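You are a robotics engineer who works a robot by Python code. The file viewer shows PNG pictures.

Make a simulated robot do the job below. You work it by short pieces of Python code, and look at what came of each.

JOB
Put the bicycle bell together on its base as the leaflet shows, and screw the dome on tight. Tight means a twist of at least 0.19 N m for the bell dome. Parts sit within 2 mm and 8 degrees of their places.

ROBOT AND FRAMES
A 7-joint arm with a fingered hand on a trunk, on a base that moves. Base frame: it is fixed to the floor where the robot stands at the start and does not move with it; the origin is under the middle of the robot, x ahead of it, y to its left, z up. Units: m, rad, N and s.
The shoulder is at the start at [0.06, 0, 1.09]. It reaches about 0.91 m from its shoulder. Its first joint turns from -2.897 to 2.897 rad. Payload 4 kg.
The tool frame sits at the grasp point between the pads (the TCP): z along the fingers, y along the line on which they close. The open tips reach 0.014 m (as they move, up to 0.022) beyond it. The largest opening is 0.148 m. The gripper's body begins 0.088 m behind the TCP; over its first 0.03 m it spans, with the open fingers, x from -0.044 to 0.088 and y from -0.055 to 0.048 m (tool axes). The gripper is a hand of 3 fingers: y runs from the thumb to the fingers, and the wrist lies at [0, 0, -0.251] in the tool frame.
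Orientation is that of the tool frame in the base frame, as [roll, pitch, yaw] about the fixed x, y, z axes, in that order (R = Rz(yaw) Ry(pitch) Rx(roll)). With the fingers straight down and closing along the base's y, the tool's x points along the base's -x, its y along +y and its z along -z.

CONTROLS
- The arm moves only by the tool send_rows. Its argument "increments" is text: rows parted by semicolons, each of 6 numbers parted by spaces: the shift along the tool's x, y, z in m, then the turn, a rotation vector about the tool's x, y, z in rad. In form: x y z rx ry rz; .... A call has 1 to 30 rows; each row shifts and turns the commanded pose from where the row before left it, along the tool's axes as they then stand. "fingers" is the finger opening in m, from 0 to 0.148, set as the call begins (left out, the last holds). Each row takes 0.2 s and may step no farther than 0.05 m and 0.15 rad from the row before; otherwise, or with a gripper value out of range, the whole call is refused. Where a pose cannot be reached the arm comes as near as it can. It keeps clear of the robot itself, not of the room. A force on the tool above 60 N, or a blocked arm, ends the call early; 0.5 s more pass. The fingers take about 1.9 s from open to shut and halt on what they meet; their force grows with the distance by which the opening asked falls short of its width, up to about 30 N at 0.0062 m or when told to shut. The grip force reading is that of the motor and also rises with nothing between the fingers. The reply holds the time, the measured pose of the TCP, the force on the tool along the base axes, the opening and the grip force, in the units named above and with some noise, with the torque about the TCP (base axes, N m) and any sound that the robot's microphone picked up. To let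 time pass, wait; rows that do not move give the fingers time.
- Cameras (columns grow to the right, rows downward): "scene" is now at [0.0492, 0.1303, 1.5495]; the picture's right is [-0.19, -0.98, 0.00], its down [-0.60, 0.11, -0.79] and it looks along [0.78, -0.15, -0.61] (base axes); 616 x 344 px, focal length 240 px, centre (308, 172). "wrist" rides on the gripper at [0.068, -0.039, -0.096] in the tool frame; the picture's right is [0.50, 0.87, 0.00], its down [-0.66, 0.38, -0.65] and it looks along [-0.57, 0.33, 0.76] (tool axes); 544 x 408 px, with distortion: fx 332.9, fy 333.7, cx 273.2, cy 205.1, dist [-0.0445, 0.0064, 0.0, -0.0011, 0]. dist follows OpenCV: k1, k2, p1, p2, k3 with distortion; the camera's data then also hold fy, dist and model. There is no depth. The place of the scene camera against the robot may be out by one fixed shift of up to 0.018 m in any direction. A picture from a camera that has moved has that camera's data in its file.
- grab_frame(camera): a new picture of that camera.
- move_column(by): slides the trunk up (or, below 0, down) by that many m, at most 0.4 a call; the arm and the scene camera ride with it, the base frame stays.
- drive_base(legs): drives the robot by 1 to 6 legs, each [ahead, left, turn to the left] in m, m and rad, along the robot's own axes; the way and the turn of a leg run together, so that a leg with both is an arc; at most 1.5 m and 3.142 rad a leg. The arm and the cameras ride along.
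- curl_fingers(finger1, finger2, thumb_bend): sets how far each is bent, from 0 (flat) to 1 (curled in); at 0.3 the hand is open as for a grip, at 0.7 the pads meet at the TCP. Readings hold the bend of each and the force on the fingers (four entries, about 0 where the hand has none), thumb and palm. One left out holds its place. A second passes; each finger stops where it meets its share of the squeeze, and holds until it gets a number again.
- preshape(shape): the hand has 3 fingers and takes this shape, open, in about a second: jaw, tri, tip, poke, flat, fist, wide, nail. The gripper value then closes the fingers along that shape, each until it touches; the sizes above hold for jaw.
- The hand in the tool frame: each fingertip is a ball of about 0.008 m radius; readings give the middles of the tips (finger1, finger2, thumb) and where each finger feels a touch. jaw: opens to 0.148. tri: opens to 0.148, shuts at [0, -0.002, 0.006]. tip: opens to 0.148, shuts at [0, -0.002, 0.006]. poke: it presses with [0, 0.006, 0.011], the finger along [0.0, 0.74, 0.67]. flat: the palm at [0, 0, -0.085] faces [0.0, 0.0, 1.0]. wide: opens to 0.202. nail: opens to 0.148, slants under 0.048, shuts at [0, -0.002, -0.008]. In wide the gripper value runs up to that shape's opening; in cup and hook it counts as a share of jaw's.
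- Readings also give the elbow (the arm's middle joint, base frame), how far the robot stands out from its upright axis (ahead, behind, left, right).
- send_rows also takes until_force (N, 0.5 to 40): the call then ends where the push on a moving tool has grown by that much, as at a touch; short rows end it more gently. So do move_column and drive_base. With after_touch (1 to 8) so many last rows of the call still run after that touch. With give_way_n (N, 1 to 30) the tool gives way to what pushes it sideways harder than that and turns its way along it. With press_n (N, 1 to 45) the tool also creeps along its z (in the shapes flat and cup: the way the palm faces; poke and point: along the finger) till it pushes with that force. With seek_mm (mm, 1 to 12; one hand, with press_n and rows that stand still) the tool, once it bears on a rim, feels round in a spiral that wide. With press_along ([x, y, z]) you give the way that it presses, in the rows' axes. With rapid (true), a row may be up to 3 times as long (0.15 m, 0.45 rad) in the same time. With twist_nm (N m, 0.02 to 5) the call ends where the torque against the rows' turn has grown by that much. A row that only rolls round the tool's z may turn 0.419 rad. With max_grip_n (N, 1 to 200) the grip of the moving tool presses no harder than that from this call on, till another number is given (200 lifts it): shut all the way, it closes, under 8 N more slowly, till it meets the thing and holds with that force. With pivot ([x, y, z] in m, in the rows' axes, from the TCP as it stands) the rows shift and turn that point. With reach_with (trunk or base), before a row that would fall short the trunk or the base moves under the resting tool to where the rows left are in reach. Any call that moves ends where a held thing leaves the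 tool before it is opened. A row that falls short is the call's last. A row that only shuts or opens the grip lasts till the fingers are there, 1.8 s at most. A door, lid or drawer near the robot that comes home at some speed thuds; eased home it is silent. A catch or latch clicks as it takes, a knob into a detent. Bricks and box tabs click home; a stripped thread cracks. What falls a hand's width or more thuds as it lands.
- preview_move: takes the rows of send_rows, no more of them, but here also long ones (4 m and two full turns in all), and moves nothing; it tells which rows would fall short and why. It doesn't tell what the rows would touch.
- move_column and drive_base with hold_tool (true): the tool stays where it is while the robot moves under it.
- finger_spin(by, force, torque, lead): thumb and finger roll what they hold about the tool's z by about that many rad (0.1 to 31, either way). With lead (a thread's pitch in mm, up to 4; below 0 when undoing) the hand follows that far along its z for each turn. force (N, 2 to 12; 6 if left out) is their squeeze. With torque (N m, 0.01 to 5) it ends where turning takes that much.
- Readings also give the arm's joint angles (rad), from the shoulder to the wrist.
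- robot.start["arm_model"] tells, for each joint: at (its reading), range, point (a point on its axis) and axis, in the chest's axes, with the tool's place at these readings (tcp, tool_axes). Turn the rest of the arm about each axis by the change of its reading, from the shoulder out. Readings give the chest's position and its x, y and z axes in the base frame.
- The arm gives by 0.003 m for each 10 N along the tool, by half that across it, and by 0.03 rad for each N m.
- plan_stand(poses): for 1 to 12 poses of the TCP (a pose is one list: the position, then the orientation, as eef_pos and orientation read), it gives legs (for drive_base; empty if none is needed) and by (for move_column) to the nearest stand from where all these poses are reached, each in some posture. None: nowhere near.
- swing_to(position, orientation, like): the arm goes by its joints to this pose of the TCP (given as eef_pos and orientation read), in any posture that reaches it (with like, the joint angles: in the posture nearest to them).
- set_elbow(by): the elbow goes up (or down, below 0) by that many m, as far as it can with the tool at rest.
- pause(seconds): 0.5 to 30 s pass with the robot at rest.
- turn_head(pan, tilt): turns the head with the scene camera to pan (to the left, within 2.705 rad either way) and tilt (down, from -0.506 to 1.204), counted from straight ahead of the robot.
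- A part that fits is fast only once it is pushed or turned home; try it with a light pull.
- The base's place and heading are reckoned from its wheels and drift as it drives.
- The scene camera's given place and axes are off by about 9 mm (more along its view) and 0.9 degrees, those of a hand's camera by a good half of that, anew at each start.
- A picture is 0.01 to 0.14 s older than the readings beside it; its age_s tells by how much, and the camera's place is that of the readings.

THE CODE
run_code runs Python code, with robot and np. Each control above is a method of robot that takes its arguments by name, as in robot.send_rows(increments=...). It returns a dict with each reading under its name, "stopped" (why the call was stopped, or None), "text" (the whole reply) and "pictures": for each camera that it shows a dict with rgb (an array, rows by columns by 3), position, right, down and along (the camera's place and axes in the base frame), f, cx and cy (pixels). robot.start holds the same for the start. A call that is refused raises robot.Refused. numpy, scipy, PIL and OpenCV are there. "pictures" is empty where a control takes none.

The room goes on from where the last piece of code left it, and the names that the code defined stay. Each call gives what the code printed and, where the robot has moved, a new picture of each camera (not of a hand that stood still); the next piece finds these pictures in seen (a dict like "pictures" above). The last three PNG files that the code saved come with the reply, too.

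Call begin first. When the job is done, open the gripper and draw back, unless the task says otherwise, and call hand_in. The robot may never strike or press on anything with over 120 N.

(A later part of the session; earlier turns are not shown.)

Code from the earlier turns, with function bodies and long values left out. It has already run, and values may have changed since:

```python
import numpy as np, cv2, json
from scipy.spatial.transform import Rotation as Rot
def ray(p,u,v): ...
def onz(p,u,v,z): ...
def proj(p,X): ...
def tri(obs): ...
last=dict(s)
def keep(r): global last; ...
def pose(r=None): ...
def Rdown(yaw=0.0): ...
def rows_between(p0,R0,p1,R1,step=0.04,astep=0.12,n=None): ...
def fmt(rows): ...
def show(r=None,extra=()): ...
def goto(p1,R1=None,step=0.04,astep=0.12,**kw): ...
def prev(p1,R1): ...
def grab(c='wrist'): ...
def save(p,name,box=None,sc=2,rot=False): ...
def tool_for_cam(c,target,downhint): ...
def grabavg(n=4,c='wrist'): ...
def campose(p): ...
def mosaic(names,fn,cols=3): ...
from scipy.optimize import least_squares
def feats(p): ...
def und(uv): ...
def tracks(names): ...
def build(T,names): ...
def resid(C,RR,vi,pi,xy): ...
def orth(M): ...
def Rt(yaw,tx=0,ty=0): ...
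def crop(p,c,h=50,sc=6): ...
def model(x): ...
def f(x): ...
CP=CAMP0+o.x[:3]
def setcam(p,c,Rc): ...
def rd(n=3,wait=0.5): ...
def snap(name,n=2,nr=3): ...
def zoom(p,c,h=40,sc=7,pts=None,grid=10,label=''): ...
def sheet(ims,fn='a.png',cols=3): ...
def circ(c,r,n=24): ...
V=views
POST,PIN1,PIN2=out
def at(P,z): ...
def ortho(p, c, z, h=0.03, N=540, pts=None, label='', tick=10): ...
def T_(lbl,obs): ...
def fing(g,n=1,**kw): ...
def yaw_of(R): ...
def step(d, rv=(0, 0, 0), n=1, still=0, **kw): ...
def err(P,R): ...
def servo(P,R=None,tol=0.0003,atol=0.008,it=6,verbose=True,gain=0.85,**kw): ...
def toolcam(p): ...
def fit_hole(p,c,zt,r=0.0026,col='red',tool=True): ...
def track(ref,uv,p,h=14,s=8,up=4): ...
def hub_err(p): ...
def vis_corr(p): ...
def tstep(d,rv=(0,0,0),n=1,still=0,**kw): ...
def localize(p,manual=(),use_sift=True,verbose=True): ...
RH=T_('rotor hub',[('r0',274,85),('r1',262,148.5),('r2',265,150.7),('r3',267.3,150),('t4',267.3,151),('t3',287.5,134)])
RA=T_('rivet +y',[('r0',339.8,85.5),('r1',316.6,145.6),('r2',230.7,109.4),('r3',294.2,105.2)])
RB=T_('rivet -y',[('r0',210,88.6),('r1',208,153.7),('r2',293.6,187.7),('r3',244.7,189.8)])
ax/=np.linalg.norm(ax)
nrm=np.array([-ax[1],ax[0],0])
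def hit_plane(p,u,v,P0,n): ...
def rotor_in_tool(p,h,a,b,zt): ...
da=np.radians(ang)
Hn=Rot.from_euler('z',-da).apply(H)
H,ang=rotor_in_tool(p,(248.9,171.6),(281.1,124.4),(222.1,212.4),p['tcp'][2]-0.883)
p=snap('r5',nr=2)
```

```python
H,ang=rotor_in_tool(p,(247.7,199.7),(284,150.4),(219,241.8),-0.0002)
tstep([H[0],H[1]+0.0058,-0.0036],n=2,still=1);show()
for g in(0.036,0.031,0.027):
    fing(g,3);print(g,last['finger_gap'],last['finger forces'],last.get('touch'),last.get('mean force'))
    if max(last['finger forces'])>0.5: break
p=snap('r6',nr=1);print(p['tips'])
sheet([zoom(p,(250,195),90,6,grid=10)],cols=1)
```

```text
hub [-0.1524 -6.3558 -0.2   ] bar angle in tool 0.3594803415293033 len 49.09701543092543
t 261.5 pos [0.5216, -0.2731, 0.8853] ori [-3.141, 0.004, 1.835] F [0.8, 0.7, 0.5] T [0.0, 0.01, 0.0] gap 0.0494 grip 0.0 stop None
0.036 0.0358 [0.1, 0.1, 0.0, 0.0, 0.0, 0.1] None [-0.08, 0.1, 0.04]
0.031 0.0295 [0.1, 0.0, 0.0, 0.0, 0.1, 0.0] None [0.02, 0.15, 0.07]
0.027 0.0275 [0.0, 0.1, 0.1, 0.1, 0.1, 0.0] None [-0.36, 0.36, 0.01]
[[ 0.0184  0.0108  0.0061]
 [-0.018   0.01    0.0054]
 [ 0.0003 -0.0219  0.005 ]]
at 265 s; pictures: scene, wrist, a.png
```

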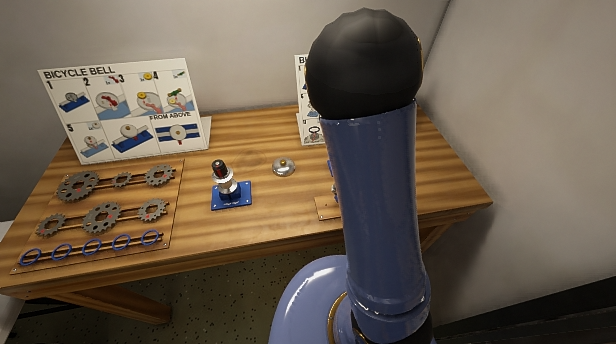

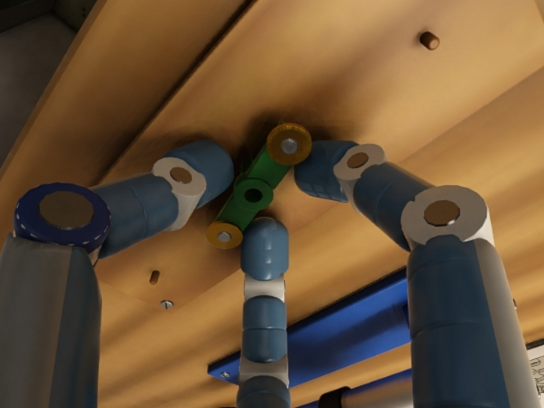

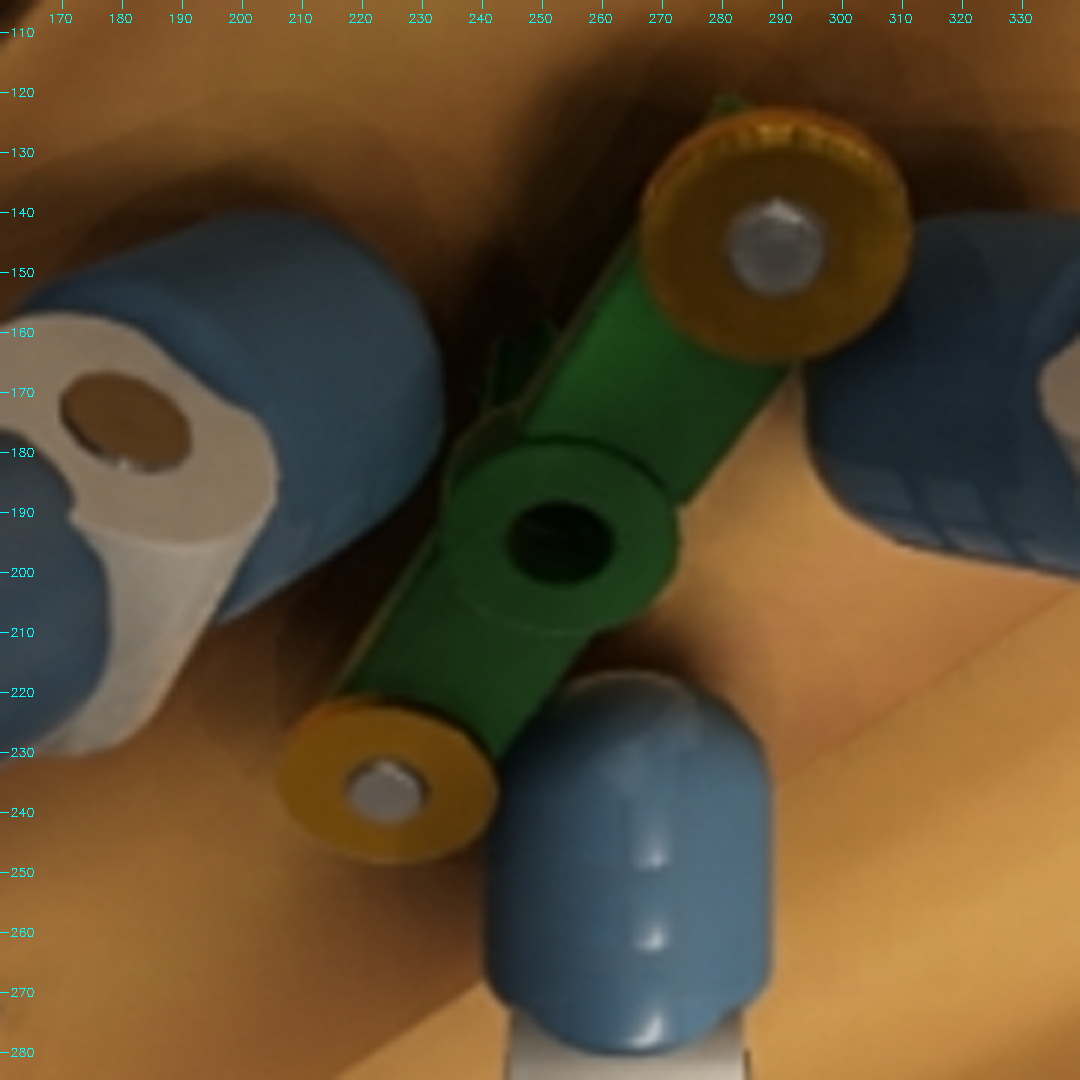

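```python
for zt in(0.001,0.002,0.0034): H,ang=rotor_in_tool(p,(253,195),(289.2,146.2),(224.2,236.8),zt)
for g in(0.023,):
    fing(g,3);print(g,last['finger_gap'],last['finger forces'],last.get('touch'),last.get('mean force'))
p=snap('r7',nr=1);print(p['tips'])
sheet([zoom(p,(250,195),90,6,grid=10)],cols=1)
```

```text
hub [ 1.8492 -5.3114  1.    ] bar angle in tool 0.4062510895651828 len 48.19162410265221
hub [ 1.1178 -4.9616  2.    ] bar angle in tool 0.4062510895651918 len 48.7101896938736
hub [ 0.0937 -4.4719  3.4   ] bar angle in tool 0.40625108956519285 len 49.436181521583514
0.023 0.0226 [0.1, 0.0, 0.0, 0.0, 0.3, 0.1] None [-0.34, -0.04, 0.04]
[[ 0.0166  0.0097  0.0058]
 [-0.0175  0.01    0.006 ]
 [-0.0002 -0.0201  0.0057]]
at 266 s; pictures: scene, wrist, a.png
```

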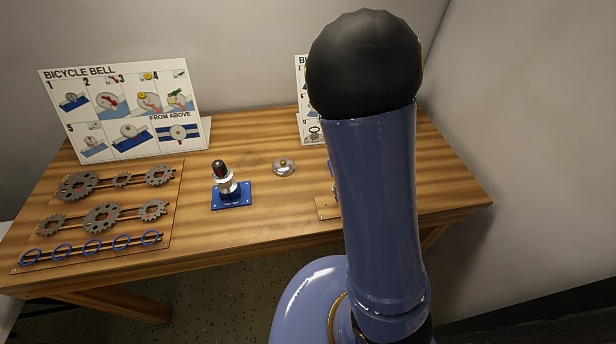

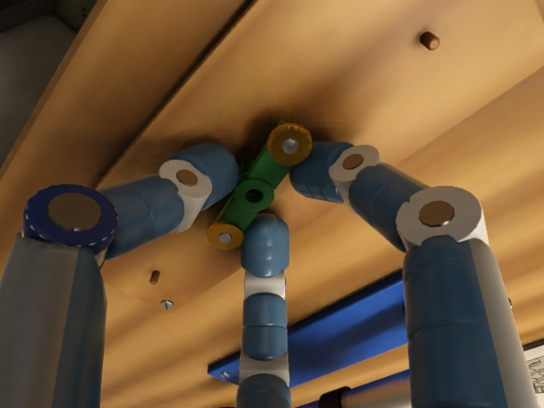

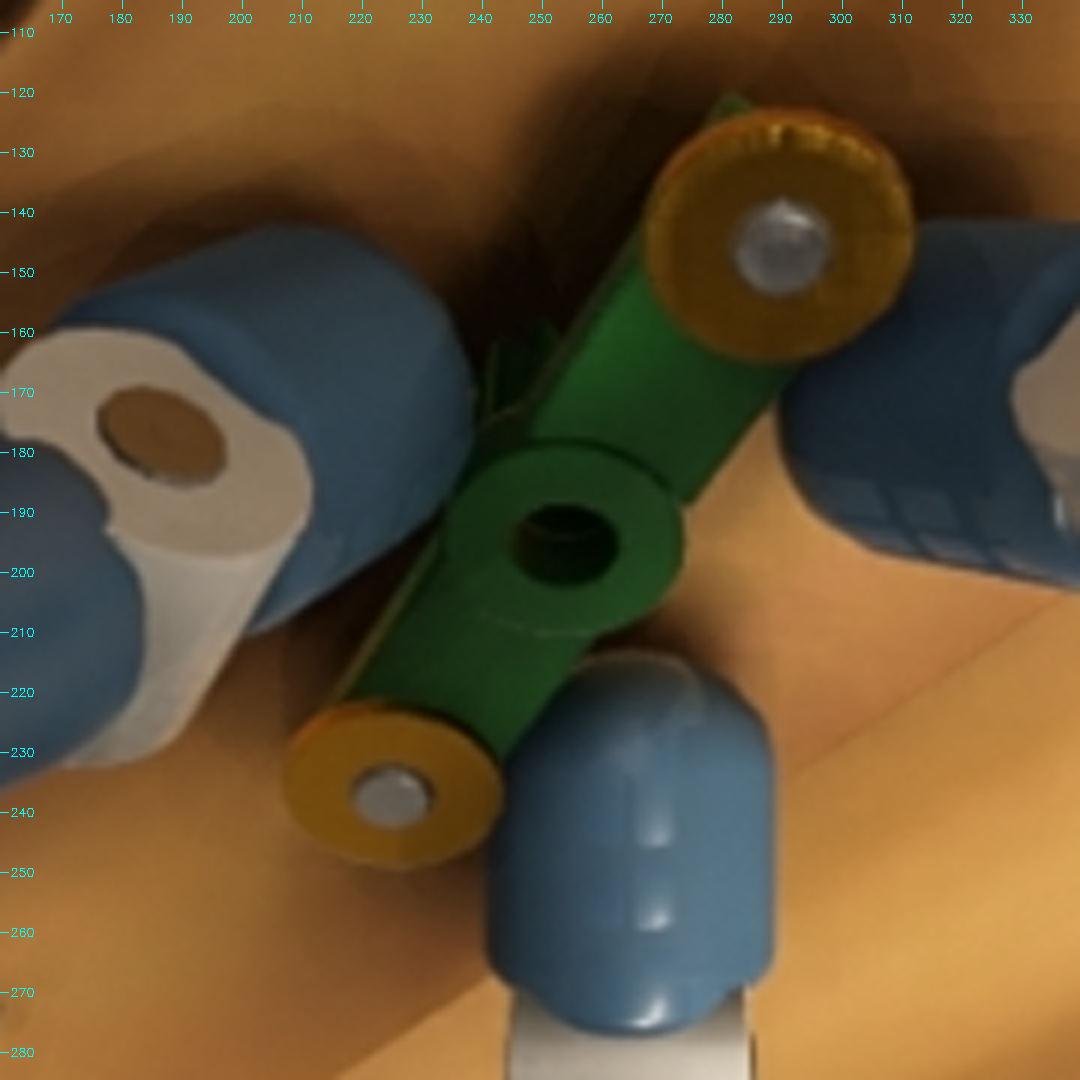

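```python
fing(0.0,4,max_grip_n=5);show(extra=['finger forces','touch','fingertips','mean force'])
p=snap('r8',nr=2);print(p['F'],p['tips']);show(extra=['finger forces','touch'])
sheet([zoom(p,(250,195),90,6,grid=10)],cols=1)
```

```text
t 267.8 pos [0.5213, -0.2731, 0.8852] ori [-3.141, 0.003, 1.836] F [-1.1, 0.5, 0.3] T [0.02, -0.01, 0.0] gap 0.0152 grip 4.5 stop None
   finger forces [3.0, 2.3, 0.0, 0.1, 5.8, 0.0]
   touch [[0.0086, -0.0003, 0.0058], [-0.0113, 0.0002, 0.0052], [-0.0011, -0.0122, 0.0063]]
   fingertips [[0.0071, 0.0067, 0.0047], [-0.0101, 0.0076, 0.0054], [0.0001, -0.0178, 0.0063]]
   mean force [-0.49, -0.15, 0.09]
[-0.4  0.2  0.1] [[ 0.0094  0.0061  0.005 ]
 [-0.0115  0.0069  0.0044]
 [ 0.0002 -0.019   0.0073]]
t 268.8 pos [0.5215, -0.2731, 0.8852] ori [-3.141, 0.003, 1.836] F [-0.3, -0.5, -0.4] T [0.03, 0.0, -0.02] gap 0.0158 grip 3.8 stop None
   finger forces [2.9, 2.0, 0.0, 0.0, 4.9, 0.0]
   touch [[0.0092, -0.0001, 0.0061], [-0.0115, 0.0004, 0.0044], [-0.0003, -0.0133, 0.0061]]
at 269 s; pictures: scene, wrist, a.png
```

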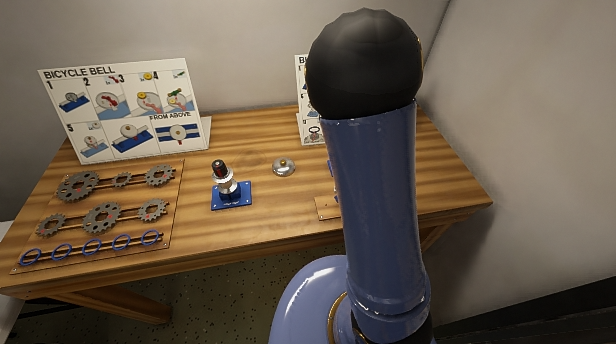

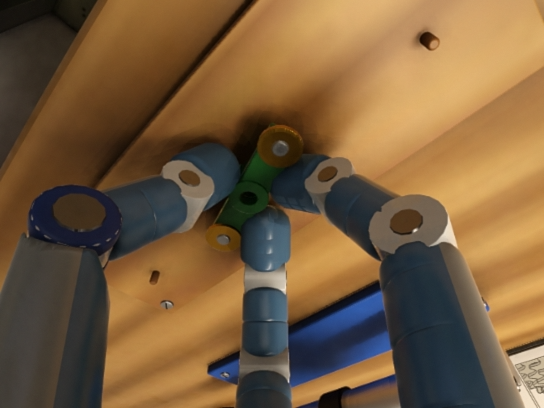

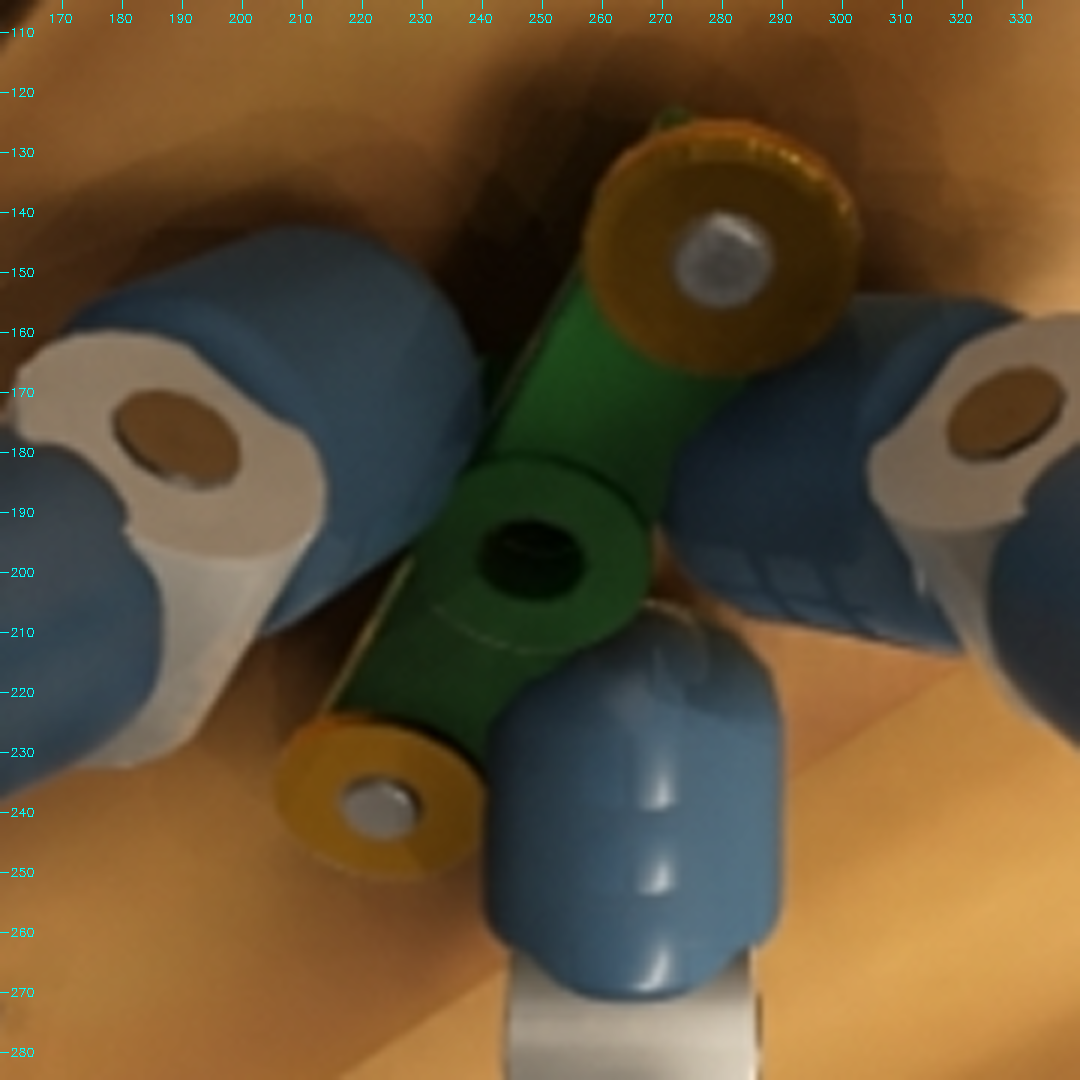

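```python
ps=[V['r8']]
tstep([0,0,-0.003],n=3,still=1);ps.append(snap('r9',nr=2));show(extra=['finger forces','touch'])
tstep([0,0,-0.010],n=8,still=1);ps.append(snap('r10',nr=2));show(extra=['finger forces','touch'])
ps.append(snap('r11',nr=4));show(extra=['finger forces','touch'])
sheet([zoom(p,(250,190),80,5,grid=10) for p in ps],cols=2)
```

```text
t 270.7 pos [0.522, -0.2739, 0.8894] ori [3.14, 0.003, 1.834] F [0.2, 0.1, -0.5] T [-0.01, 0.01, 0.01] gap 0.0153 grip 3.9 stop None
   finger forces [3.0, 2.4, 0.1, 0.0, 5.1, 0.0]
   touch [[0.0083, -0.0002, 0.0061], [-0.0123, 0.0009, 0.0045], [-0.0008, -0.0126, 0.0064]]
t 273.7 pos [0.5227, -0.2732, 0.8991] ori [3.141, 0.003, 1.836] F [0.0, 0.4, 0.1] T [-0.02, 0.01, 0.03] gap 0.0153 grip 3.6 stop None
   finger forces [2.9, 2.4, 0.0, 0.0, 5.1, 0.0]
   touch [[0.0092, 0.0003, 0.0059], [-0.0118, 0.0015, 0.0051], [-0.0015, -0.0138, 0.005]]
t 275.8 pos [0.5227, -0.2732, 0.8991] ori [3.141, 0.003, 1.836] F [-0.1, -0.4, -1.1] T [0.01, 0.03, -0.02] gap 0.0153 grip 3.1 stop None
   finger forces [2.9, 2.4, 0.1, 0.1, 5.0, 0.0]
   touch [[0.0099, -0.0005, 0.0064], [-0.0118, 0.0017, 0.0067], [-0.0022, -0.0124, 0.0059]]
at 276 s; pictures: scene, wrist, a.png
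```

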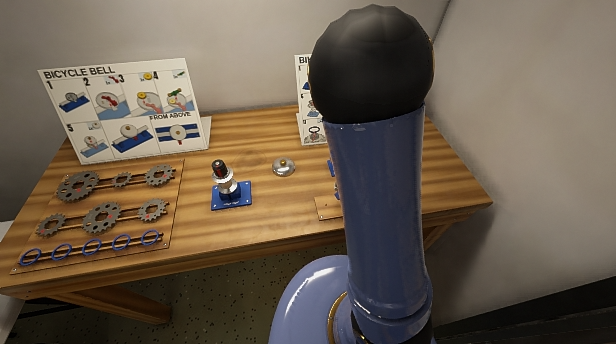

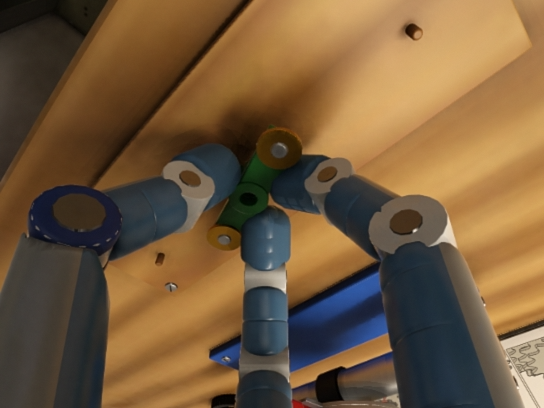

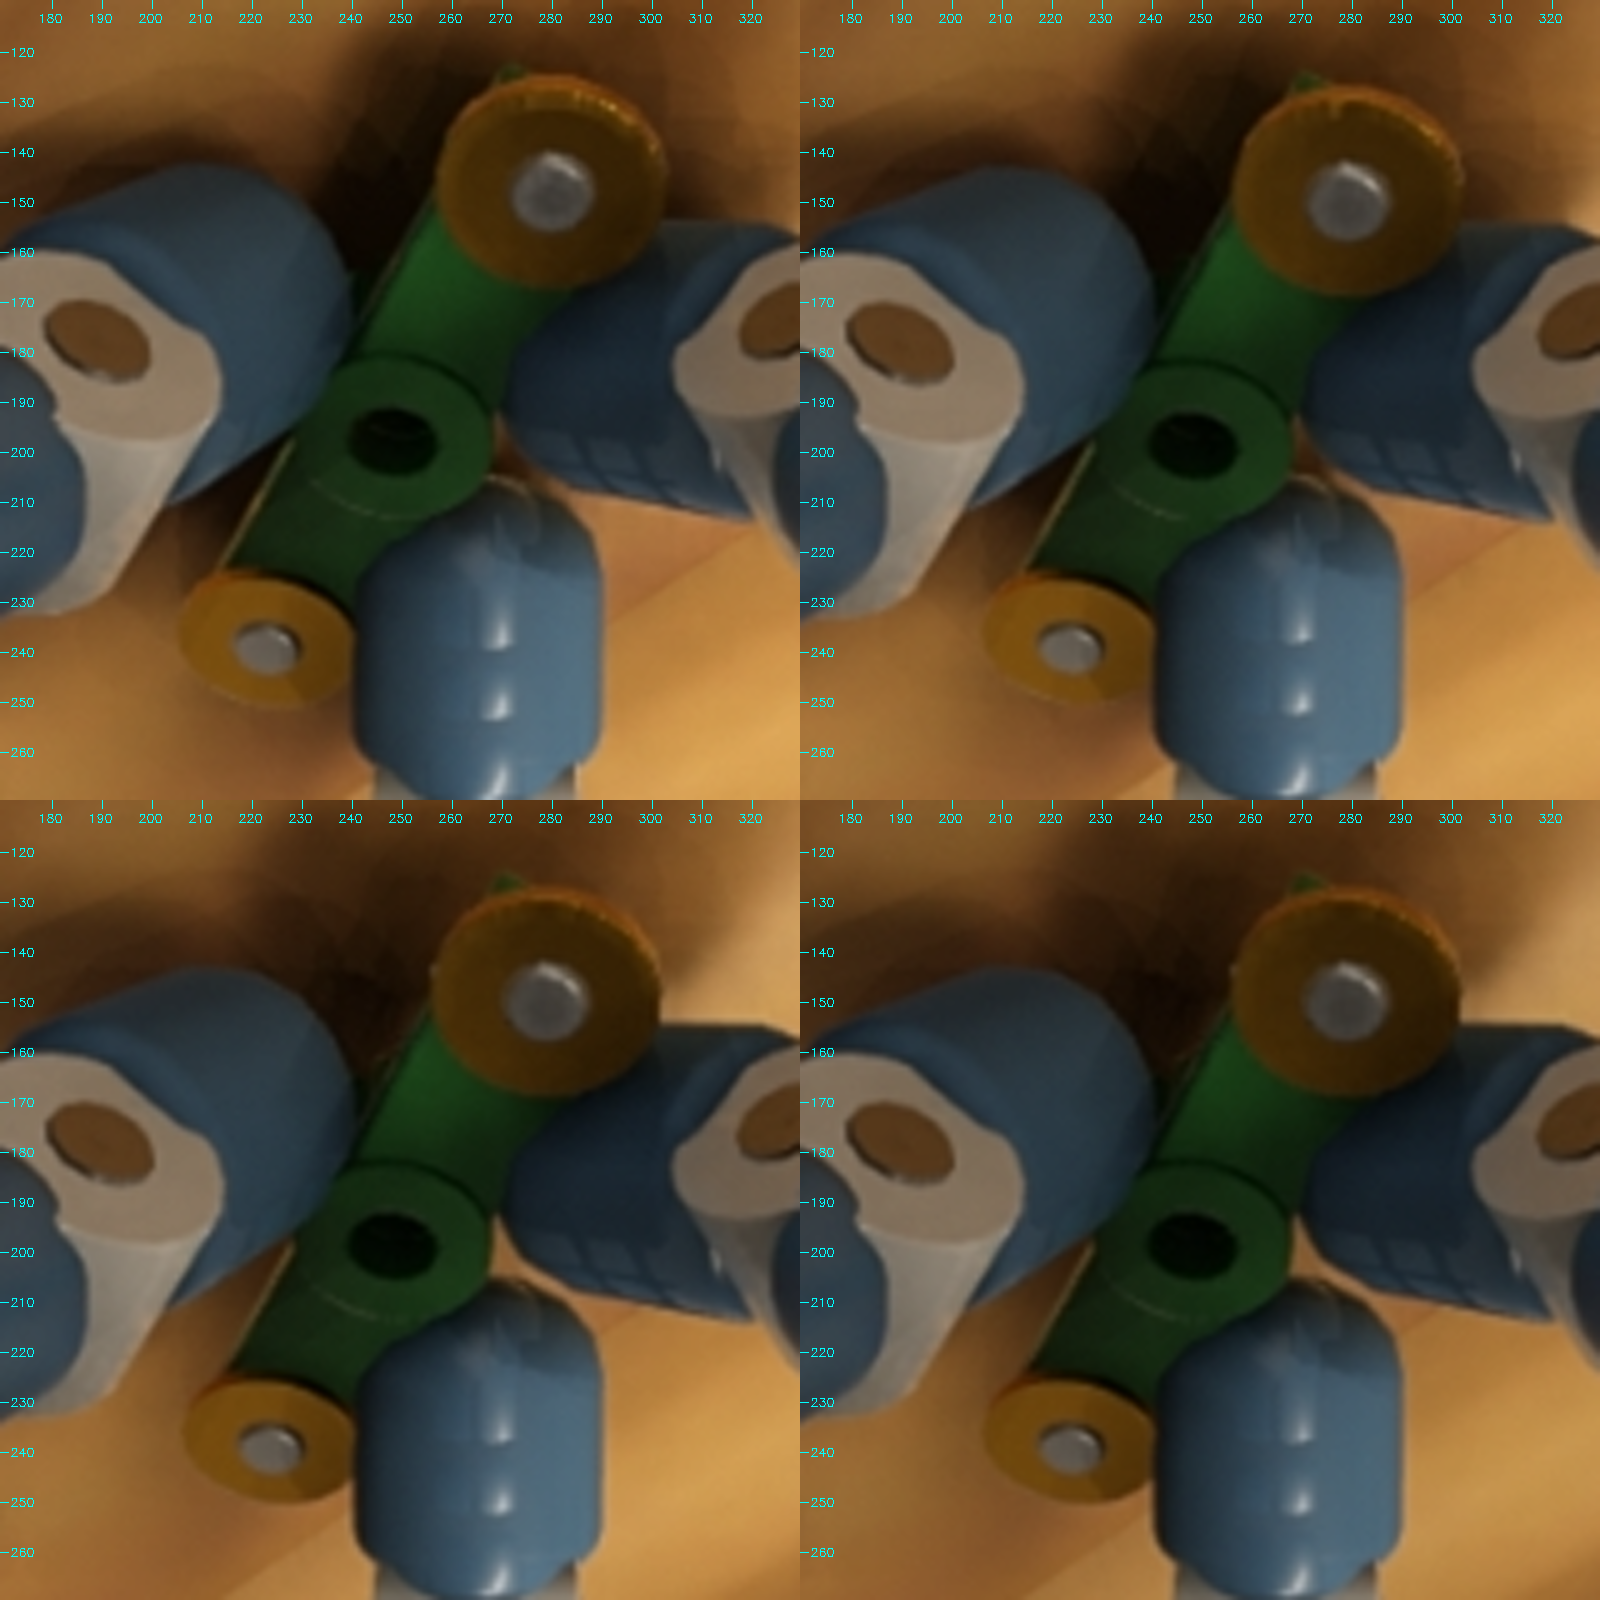

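```python
step([0,0,0.10],n=6)
goto([0.667,-0.3457,0.995],Rt(-90),step=0.02)
p=snap('r12',n=4,nr=2);show(extra=['finger forces','touch']);localize(p)
def gam(im,g=0.6): return (255*(im/255.)**g).astype(np.uint8)
sheet([gam(zoom(q,(250,190),75,7,grid=10)) for q in(V['r6'],p)],cols=2)
```

```text
t 280.7 pos [0.6684, -0.3467, 0.9949] ori [-3.136, 0.001, 1.565] F [-0.3, -0.1, -1.3] T [0.01, 0.0, 0.0] gap 0.0153 grip 3.0 stop None
   finger forces [2.6, 2.8, 0.0, 0.0, 5.0, 0.0]
   touch [[0.0085, 0.0001, 0.006], [-0.0121, 0.0011, 0.0044], [-0.002, -0.0131, 0.006]]
loc n 381 med 0.35 manual [] dx [-1.26 -0.57  0.37  0.59 -0.57  1.09] sd [0.12 0.1  0.15]
at 281 s; pictures: scene, wrist
```

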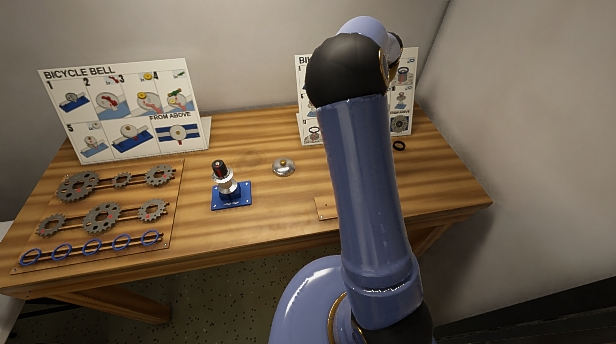

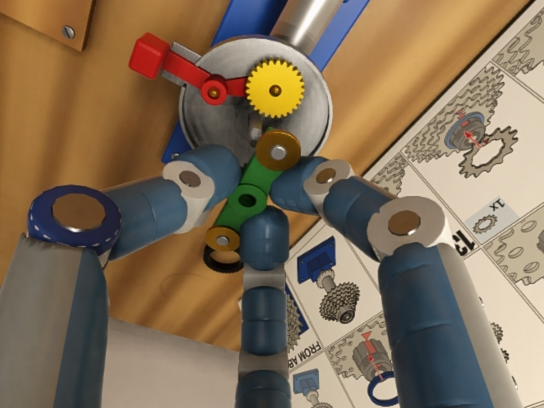

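```python
sheet([gam(zoom(q,(250,190),75,5,grid=10)) for q in(V['r6'],V['r12'])],'b.png',cols=2)
sheet([gam(zoom(V['r12'],(250,190),75,8,grid=10))],'c.png',cols=1)
```

```text
at 281 s; pictures: b.png, c.png
```

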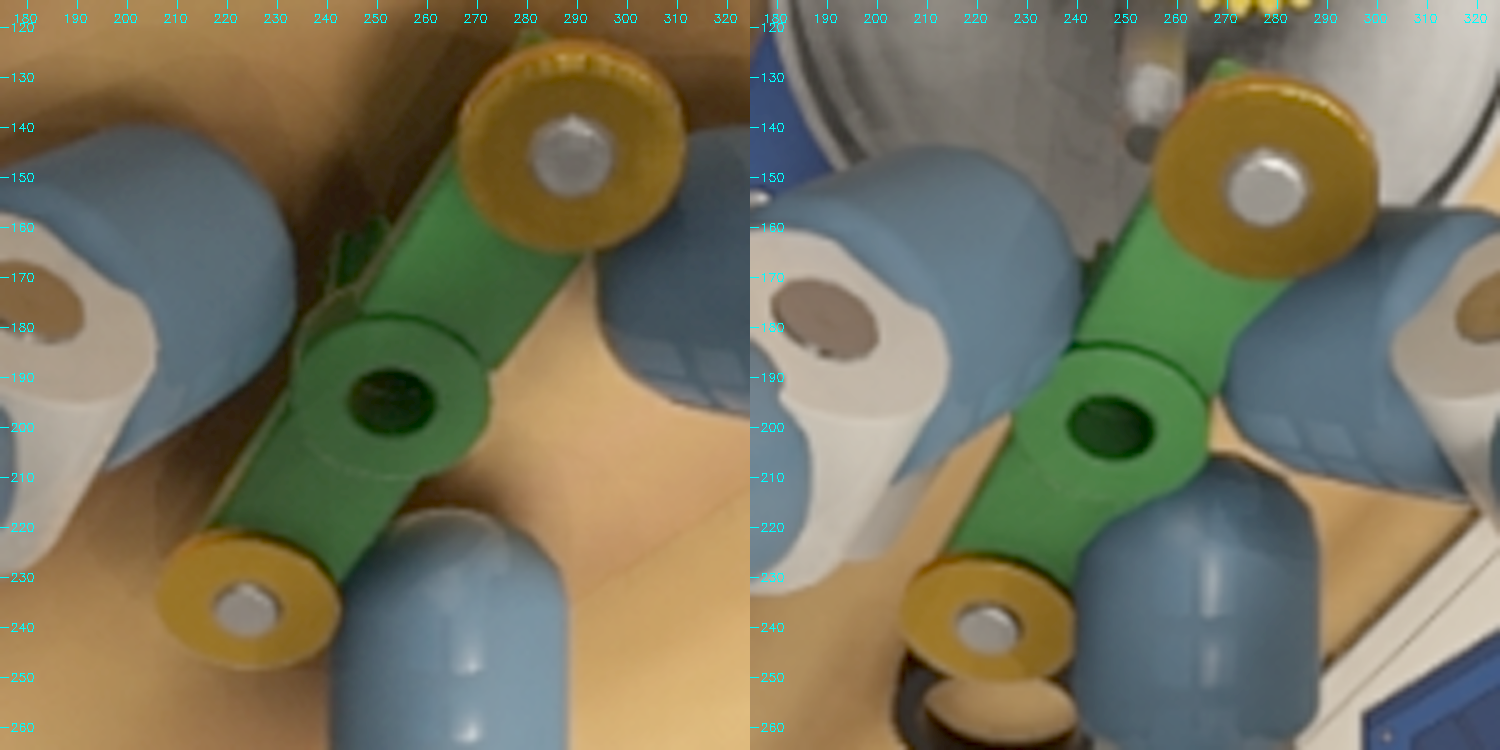

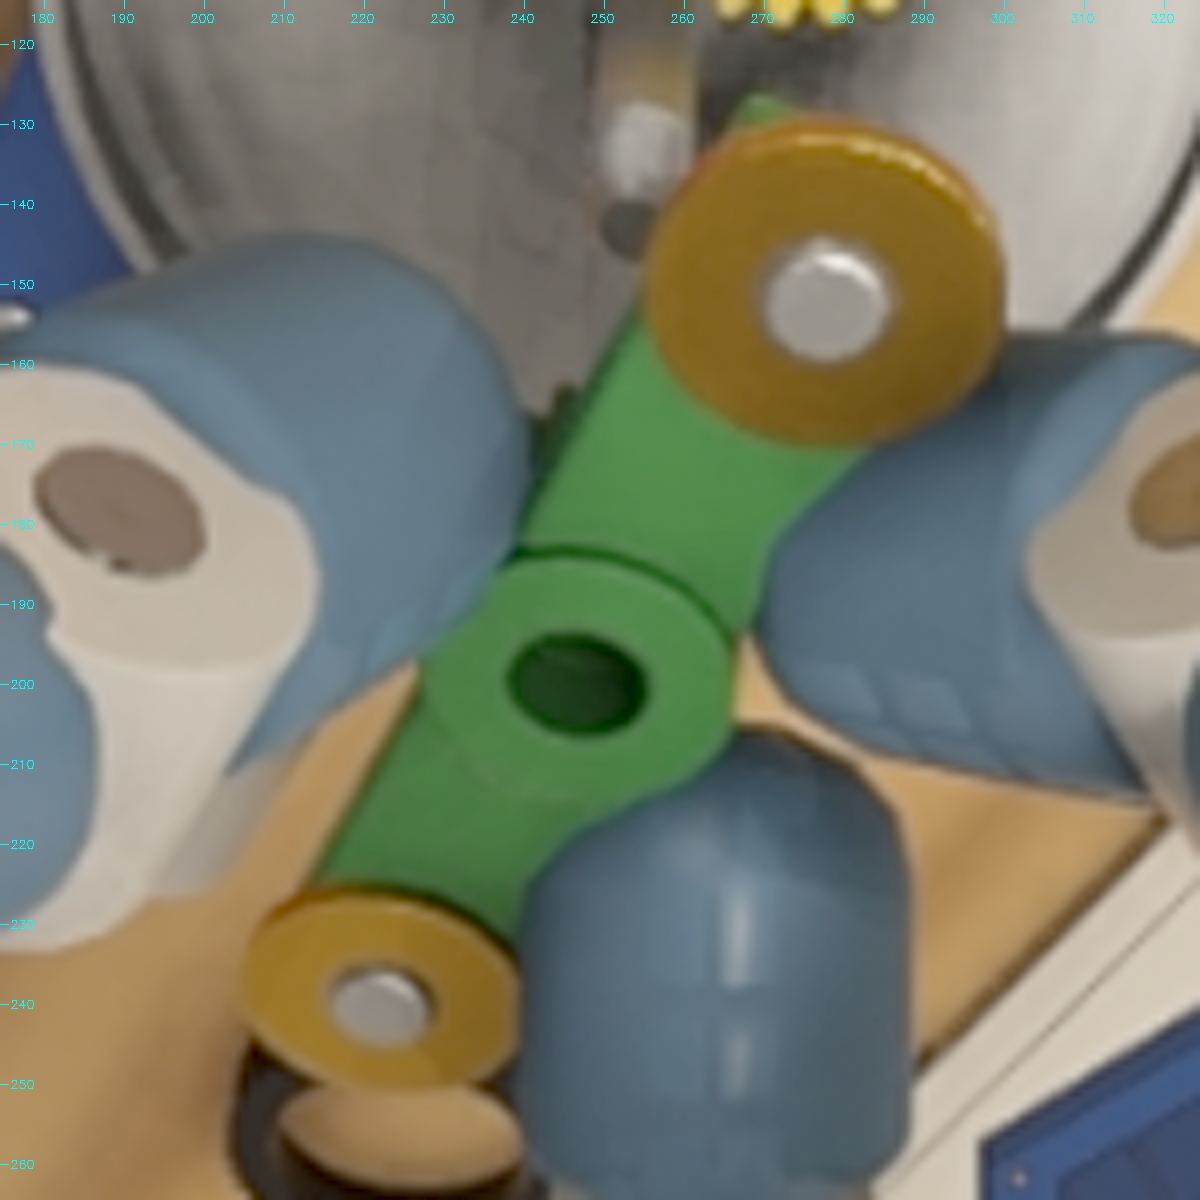

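```python
from scipy.ndimage import map_coordinates
def rot_model(x,dims,n=48):
    # tool frame, +z down; x: pos(3), rotvec(3)
    L,rw,rh,zw,tw=dims
    R=Rot.from_rotvec(x[3:6]).as_matrix();a=np.linspace(0,2*np.pi,n,endpoint=False);u=np.c_[np.cos(a),np.sin(a),0*a]
    Ps=[];Ns=[]
    Ps.append(u*rh);Ns.append(u)
    for sgn in(1,-1):
        c=np.array([sgn*L,0,zw]);tocam=R.T@(CP-x[:3])-c;near=(u[:,:2]@tocam[:2])>0
        Ps.append(c+u*rw+np.outer(near,[0,0,tw]));Ns.append(u)
    return np.vstack(Ps)@R.T+x[:3],np.vstack(Ns)@R.T
def find_edges(p,Pm,Nm,sr=2.5):
    tc=toolcam(p);uv=proj(tc,Pm);im=p['rgb'].astype(float)**0.6
    n=len(Pm)//3;t=np.vstack([np.roll(uv[i*n:(i+1)*n],-1,0)-np.roll(uv[i*n:(i+1)*n],1,0) for i in range(3)])
    nr=np.c_[t[:,1],-t[:,0]];nr/=np.linalg.norm(nr,axis=1)[:,None]
    ss=np.arange(-sr-0.75,sr+0.76,0.125);q=uv[:,None]+ss[None,:,None]*nr[:,None]
    prof=np.stack([map_coordinates(im[...,c],[q[...,1],q[...,0]],order=3) for c in range(3)],-1)
    g=np.linalg.norm(prof[:,12:]-prof[:,:-12],axis=-1);k=g.argmax(1);s0=ss[6:-6][k]
    ok=(k>0)&(k<g.shape[1]-1)&(g.max(1)>1.5)
    return uv+s0[:,None]*nr,nr,ok
def fit_rotor(p,x0,dims,level=False,free_dims=False):
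    x=np.array(x0,float);dims=np.array(dims,float);tc=toolcam(p)
    for sr in(3,2,1.5,1.2):
        Pm,Nm=rot_model(x,dims);E,nr,ok=find_edges(p,Pm,Nm,sr)
        def f(y):
            d=dims+(y[6:] if free_dims else 0)
            r=((proj(tc,rot_model(y[:6],d)[0])-E)*nr).sum(1)[ok]
            pri=[(y[2]-x0[2])/0.0001,y[3]/0.0005,y[4]/0.0005] if level else []
            return np.r_[r,pri,y[6:]/0.003]
        o=least_squares(f,np.r_[x,np.zeros(5)],loss='cauchy',f_scale=0.3,x_scale=0.001);x=o.x[:6]
        if free_dims: dims=dims+o.x[6:]
    print('pos',np.round(x[:3]*1000,2),'rot deg',np.round(np.degrees(x[3:]),1),'dims',np.round(dims*1000,2),'n',ok.sum(),'med',np.round(np.median(np.abs(o.fun[:ok.sum()])),2))
    return x,dims
dims0=[0.0245,0.00725,0.0033,0.0,0.0012]
x5,d5=fit_rotor(V['r5'],[-0.00015,-0.00635,-0.0002,0,0,0.006],dims0,True,True)
x6,d6=fit_rotor(V['r6'],[0.0004,-0.0046,0.003,0,0,0.007],dims0,True,True)
dm=(d5+d6)/2
for n,x0 in(('r5',x5),('r6',x6),('r7',x6)): fit_rotor(V[n],x0,dm)
x=np.array([-0.0015,-0.0055,0.003,0,0,-0.06])
for n in('r8','r9','r11','r12'):
    x,_=fit_rotor(V[n],x,dm);x,_=fit_rotor(V[n],x,dm)
xr=x
sheet([gam(zoom(toolcam(V['r12']),(250,190),75,7,grid=10,pts=[rot_model(xr,dm)[0]]))],'c.png',cols=1)
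```

```text
pos [-0.27 -6.39 -0.2 ] rot deg [-0.   0.   0.2] dims [24.54  7.55  3.22 -0.22  1.07] n 139 med 0.13
pos [ 0.26 -4.64  3.  ] rot deg [-0.   0.   0.4] dims [24.6   7.52  3.24 -0.46  1.56] n 138 med 0.08
pos [-0.34 -6.37 -0.12] rot deg [-0.5  0.1  0.2] dims [24.57  7.54  3.23 -0.34  1.31] n 137 med 0.12
pos [ 0.42 -4.71  2.79] rot deg [-0.8  0.2  0.3] dims [24.57  7.54  3.23 -0.34  1.31] n 134 med 0.09
pos [ 0.22 -4.27  3.08] rot deg [ 0.4 -0.5  0.2] dims [24.57  7.54  3.23 -0.34  1.31] n 135 med 0.17
pos [-0.32 -6.21  1.03] rot deg [-1.9  2.9 -3.2] dims [24.57  7.54  3.23 -0.34  1.31] n 137 med 0.17
pos [-0.39 -6.18  1.12] rot deg [-1.8  2.8 -3.2] dims [24.57  7.54  3.23 -0.34  1.31] n 137 med 0.18
pos [-1.1  -5.78  1.6 ] rot deg [-1.8  3.5 -3.6] dims [24.57  7.54  3.23 -0.34  1.31] n 136 med 0.17
pos [-1.12 -5.77  1.63] rot deg [-1.8  3.5 -3.6] dims [24.57  7.54  3.23 -0.34  1.31] n 136 med 0.18
pos [-1.74 -5.54  2.36] rot deg [-2.5  3.1 -3.7] dims [24.57  7.54  3.23 -0.34  1.31] n 131 med 0.12
pos [-1.8  -5.51  2.43] rot deg [-2.6  3.1 -3.7] dims [24.57  7.54  3.23 -0.34  1.31] n 132 med 0.13
pos [-3.26 -5.32  3.29] rot deg [-1.7  2.1 -2.8] dims [24.57  7.54  3.23 -0.34  1.31] n 134 med 0.09
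pos [-3.24 -5.33  3.26] rot deg [-1.7  2.1 -2.8] dims [24.57  7.54  3.23 -0.34  1.31] n 134 med 0.09
at 281 s; pictures: c.png
```

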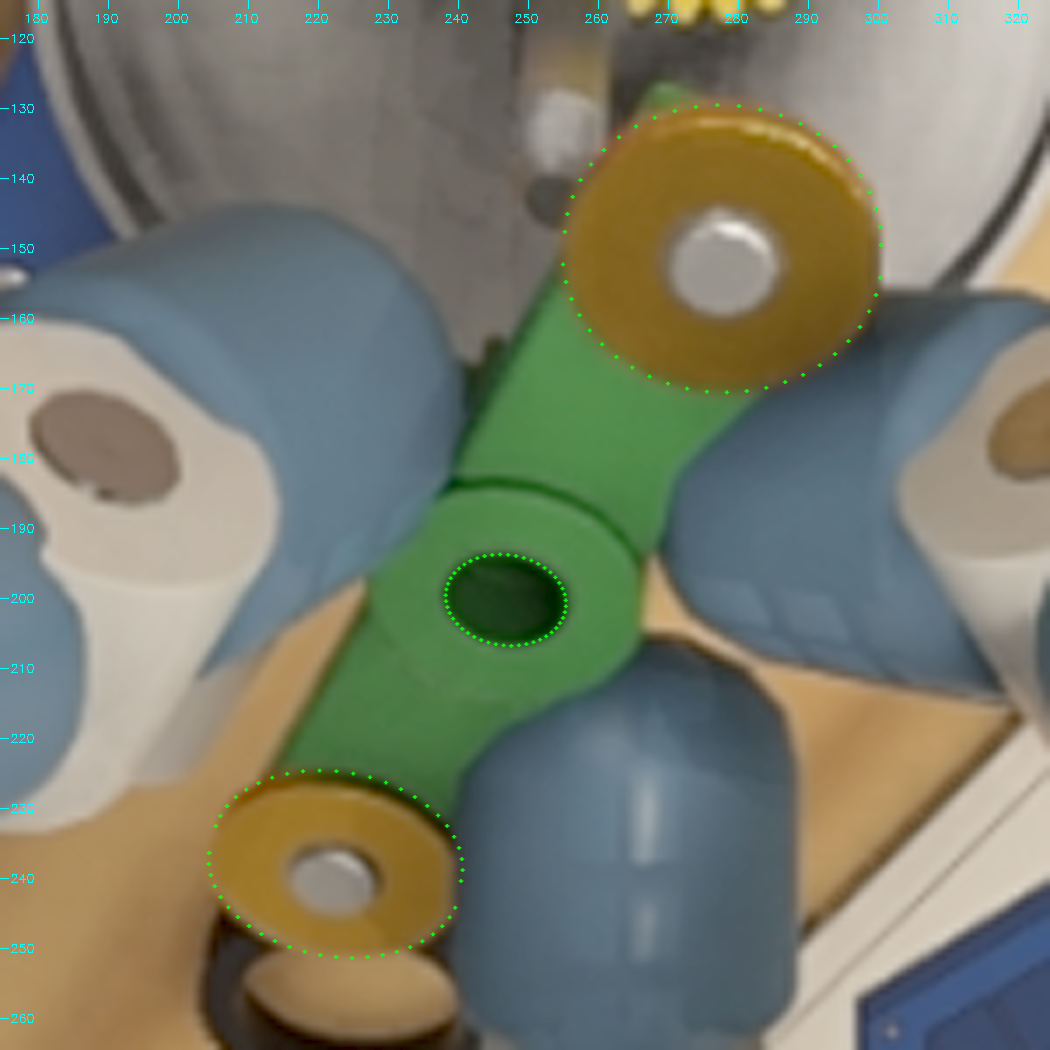

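```python
Rrel=Rot.from_rotvec(np.radians([-2.0,2.5,-3.0])).as_matrix()
RR_=Rt(-90)@Rrel.T
def rotor_state(p,zt=0.0028):
    global xr
    xr,_=fit_rotor(p,xr,dm);xr,_=fit_rotor(p,xr,dm)
    top=CP+(xr[:3]-CP)*(zt-CP[2])/(xr[2]-CP[2])
    bot=top+Rrel[:,2]*0.015
    P,R=p['tcpv'],p['Rv']
    tw,bw=P+R@top,P+R@bot
    print('top',np.round(top*1000,2),'post-bottom mm',np.round((POST-bw)*1000,2),'post-top',np.round((POST-tw)*1000,2),'heading',np.round(np.degrees(np.arctan2(*(R@Rot.from_rotvec(xr[3:]).as_matrix())[1::-1,0])),1))
    return top,bot,POST-bw,POST-tw
top,bot,eb,et=rotor_state(V['r12'])
PT=at(POST,0.966)-RR_@bot
p=V['r12'];dR=Rot.from_matrix(RR_@p['Rv'].T).as_rotvec()
step(PT-p['tcpv'],dR,n=6,still=1)
p=snap('r13',n=3,nr=1);show(extra=['finger forces']);localize(p);top,bot,eb,et=rotor_state(p)
sheet([gam(zoom(p,(250,170),85,6,grid=10,pts=[[PIN1,PIN2,POST],p['tcpv']+rot_model(xr,dm)[0]@p['Rv'].T]))],'c.png',cols=1)
```

```text
pos [-3.25 -5.33  3.27] rot deg [-1.7  2.1 -2.8] dims [24.57  7.54  3.23 -0.34  1.31] n 134 med 0.09
pos [-3.25 -5.33  3.27] rot deg [-1.7  2.1 -2.8] dims [24.57  7.54  3.23 -0.34  1.31] n 134 med 0.1
top [-2.89 -5.49  2.8 ] post-bottom mm [ -1.58   3.77 -19.49] post-top [ -1.15   4.43 -34.47] heading 92.6
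t 282.8 pos [0.6665, -0.3427, 0.9828] ori [-3.107, 0.046, 1.515] F [0.1, -0.2, -0.1] T [-0.02, -0.01, 0.01] gap 0.0153 grip 3.1 stop None
   finger forces [2.5, 2.8, 0.0, 0.1, 5.1, 0.0]
loc n 347 med 0.36 manual [] dx [-0.25  0.53 -0.24  1.78 -1.41  2.93] sd [0.11 0.08 0.15]
pos [-2.85 -5.53  2.71] rot deg [-3.5  2.4 -3.1] dims [24.57  7.54  3.23 -0.34  1.31] n 134 med 0.1
pos [-2.84 -5.54  2.71] rot deg [-3.4  2.4 -3.1] dims [24.57  7.54  3.23 -0.34  1.31] n 132 med 0.11
top [-2.92 -5.5   2.8 ] post-bottom mm [-0.04 -0.81 -7.1 ] post-top [ -0.03  -0.8  -22.1 ] heading 90.1
at 283 s; pictures: scene, wrist, c.png
```

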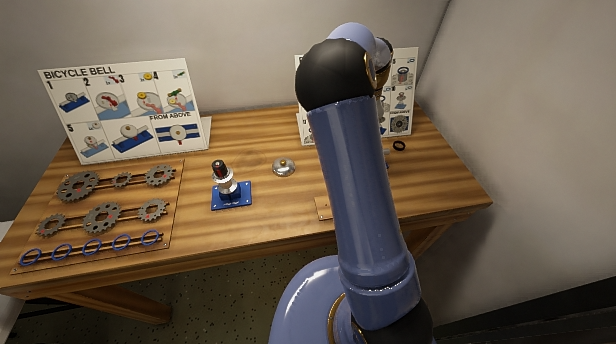

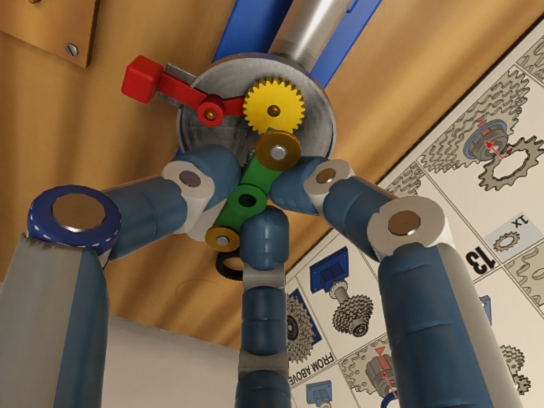

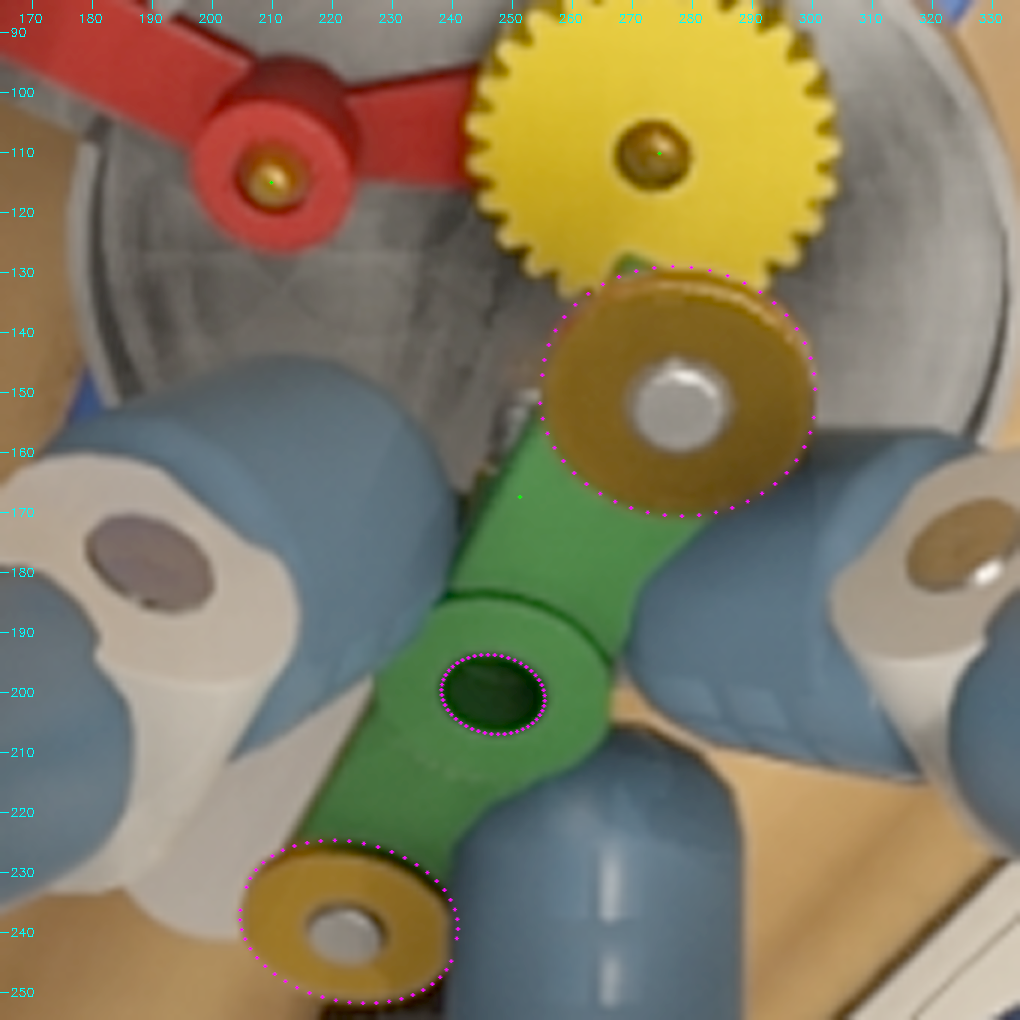

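```python
step([eb[0],eb[1],-0.0052],n=4,still=1)
p=snap('r14',n=2,nr=1);localize(p);top,bot,eb,et=rotor_state(p)
if np.linalg.norm(eb[:2])>0.00035:
    step([eb[0]*0.8,eb[1]*0.8,-0.0003],n=1,still=1)
    p=snap('r14',n=2,nr=1);localize(p);top,bot,eb,et=rotor_state(p)
```

```text
loc n 325 med 0.36 manual [] dx [-0.25 -0.22 -1.31  1.99 -0.21  2.64] sd [0.1  0.08 0.15]
pos [-3.06 -5.06  3.15] rot deg [-3.5  3.  -4.3] dims [24.57  7.54  3.23 -0.34  1.31] n 134 med 0.1
pos [-3.06 -5.07  3.13] rot deg [-3.5  3.  -4.3] dims [24.57  7.54  3.23 -0.34  1.31] n 134 med 0.15
top [-2.8  -5.18  2.8 ] post-bottom mm [-0.05 -0.75 -2.42] post-top [ -0.06  -0.74 -17.42] heading 91.2
loc n 302 med 0.36 manual [] dx [ 0.14  0.76 -0.76  1.12 -1.58  2.17] sd [0.11 0.08 0.16]
pos [-3.02 -5.08  3.1 ] rot deg [-3.3  3.  -4.2] dims [24.57  7.54  3.23 -0.34  1.31] n 134 med 0.13
pos [-3.03 -5.08  3.11] rot deg [-3.3  3.  -4.2] dims [24.57  7.54  3.23 -0.34  1.31] n 134 med 0.13
top [-2.79 -5.18  2.8 ] post-bottom mm [ 0.04  0.07 -1.86] post-top [  0.05   0.06 -16.86] heading 91.2
at 286 s; pictures: scene, wrist
```

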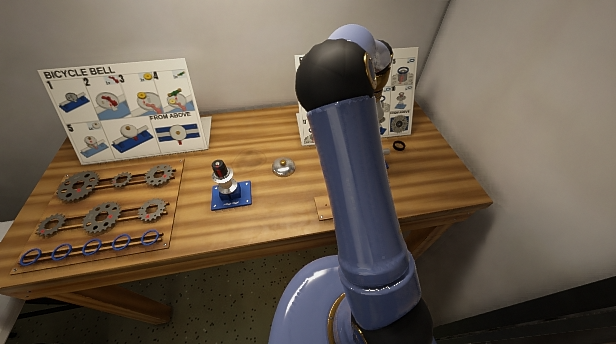

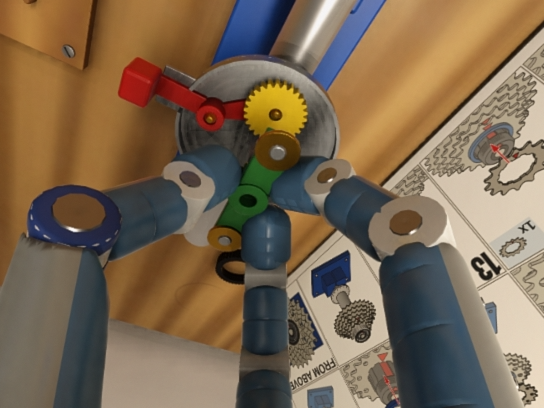

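```python
step([0,0,-0.006],n=12,until_force=2.0);show(extra=['finger forces'])
p=snap('r15',n=2,nr=2);print(p['F']);localize(p);top,bot,eb,et=rotor_state(p)
```

```text
t 288.4 pos [0.6659, -0.3432, 0.9708] ori [-3.108, 0.045, 1.517] F [0.3, 0.1, -0.7] T [0.01, 0.0, -0.01] gap 0.0153 grip 3.3 stop None
   finger forces [2.3, 2.5, 0.0, 0.0, 4.8, 0.0]
[-0.2   0.1   0.15]
loc n 295 med 0.39 manual [] dx [-0.14 -0.53 -0.19  0.23  0.05  0.12] sd [0.1  0.08 0.17]
pos [-3.03 -5.    3.1 ] rot deg [-2.7  2.9 -4.3] dims [24.57  7.54  3.23 -0.34  1.31] n 137 med 0.16
pos [-3.02 -5.    3.09] rot deg [-2.6  2.9 -4.3] dims [24.57  7.54  3.23 -0.34  1.31] n 137 med 0.16
top [-2.8 -5.1  2.8] post-bottom mm [0.05 0.67 4.87] post-top [  0.05   0.67 -10.13] heading 91.2
at 289 s; pictures: scene, wrist
```

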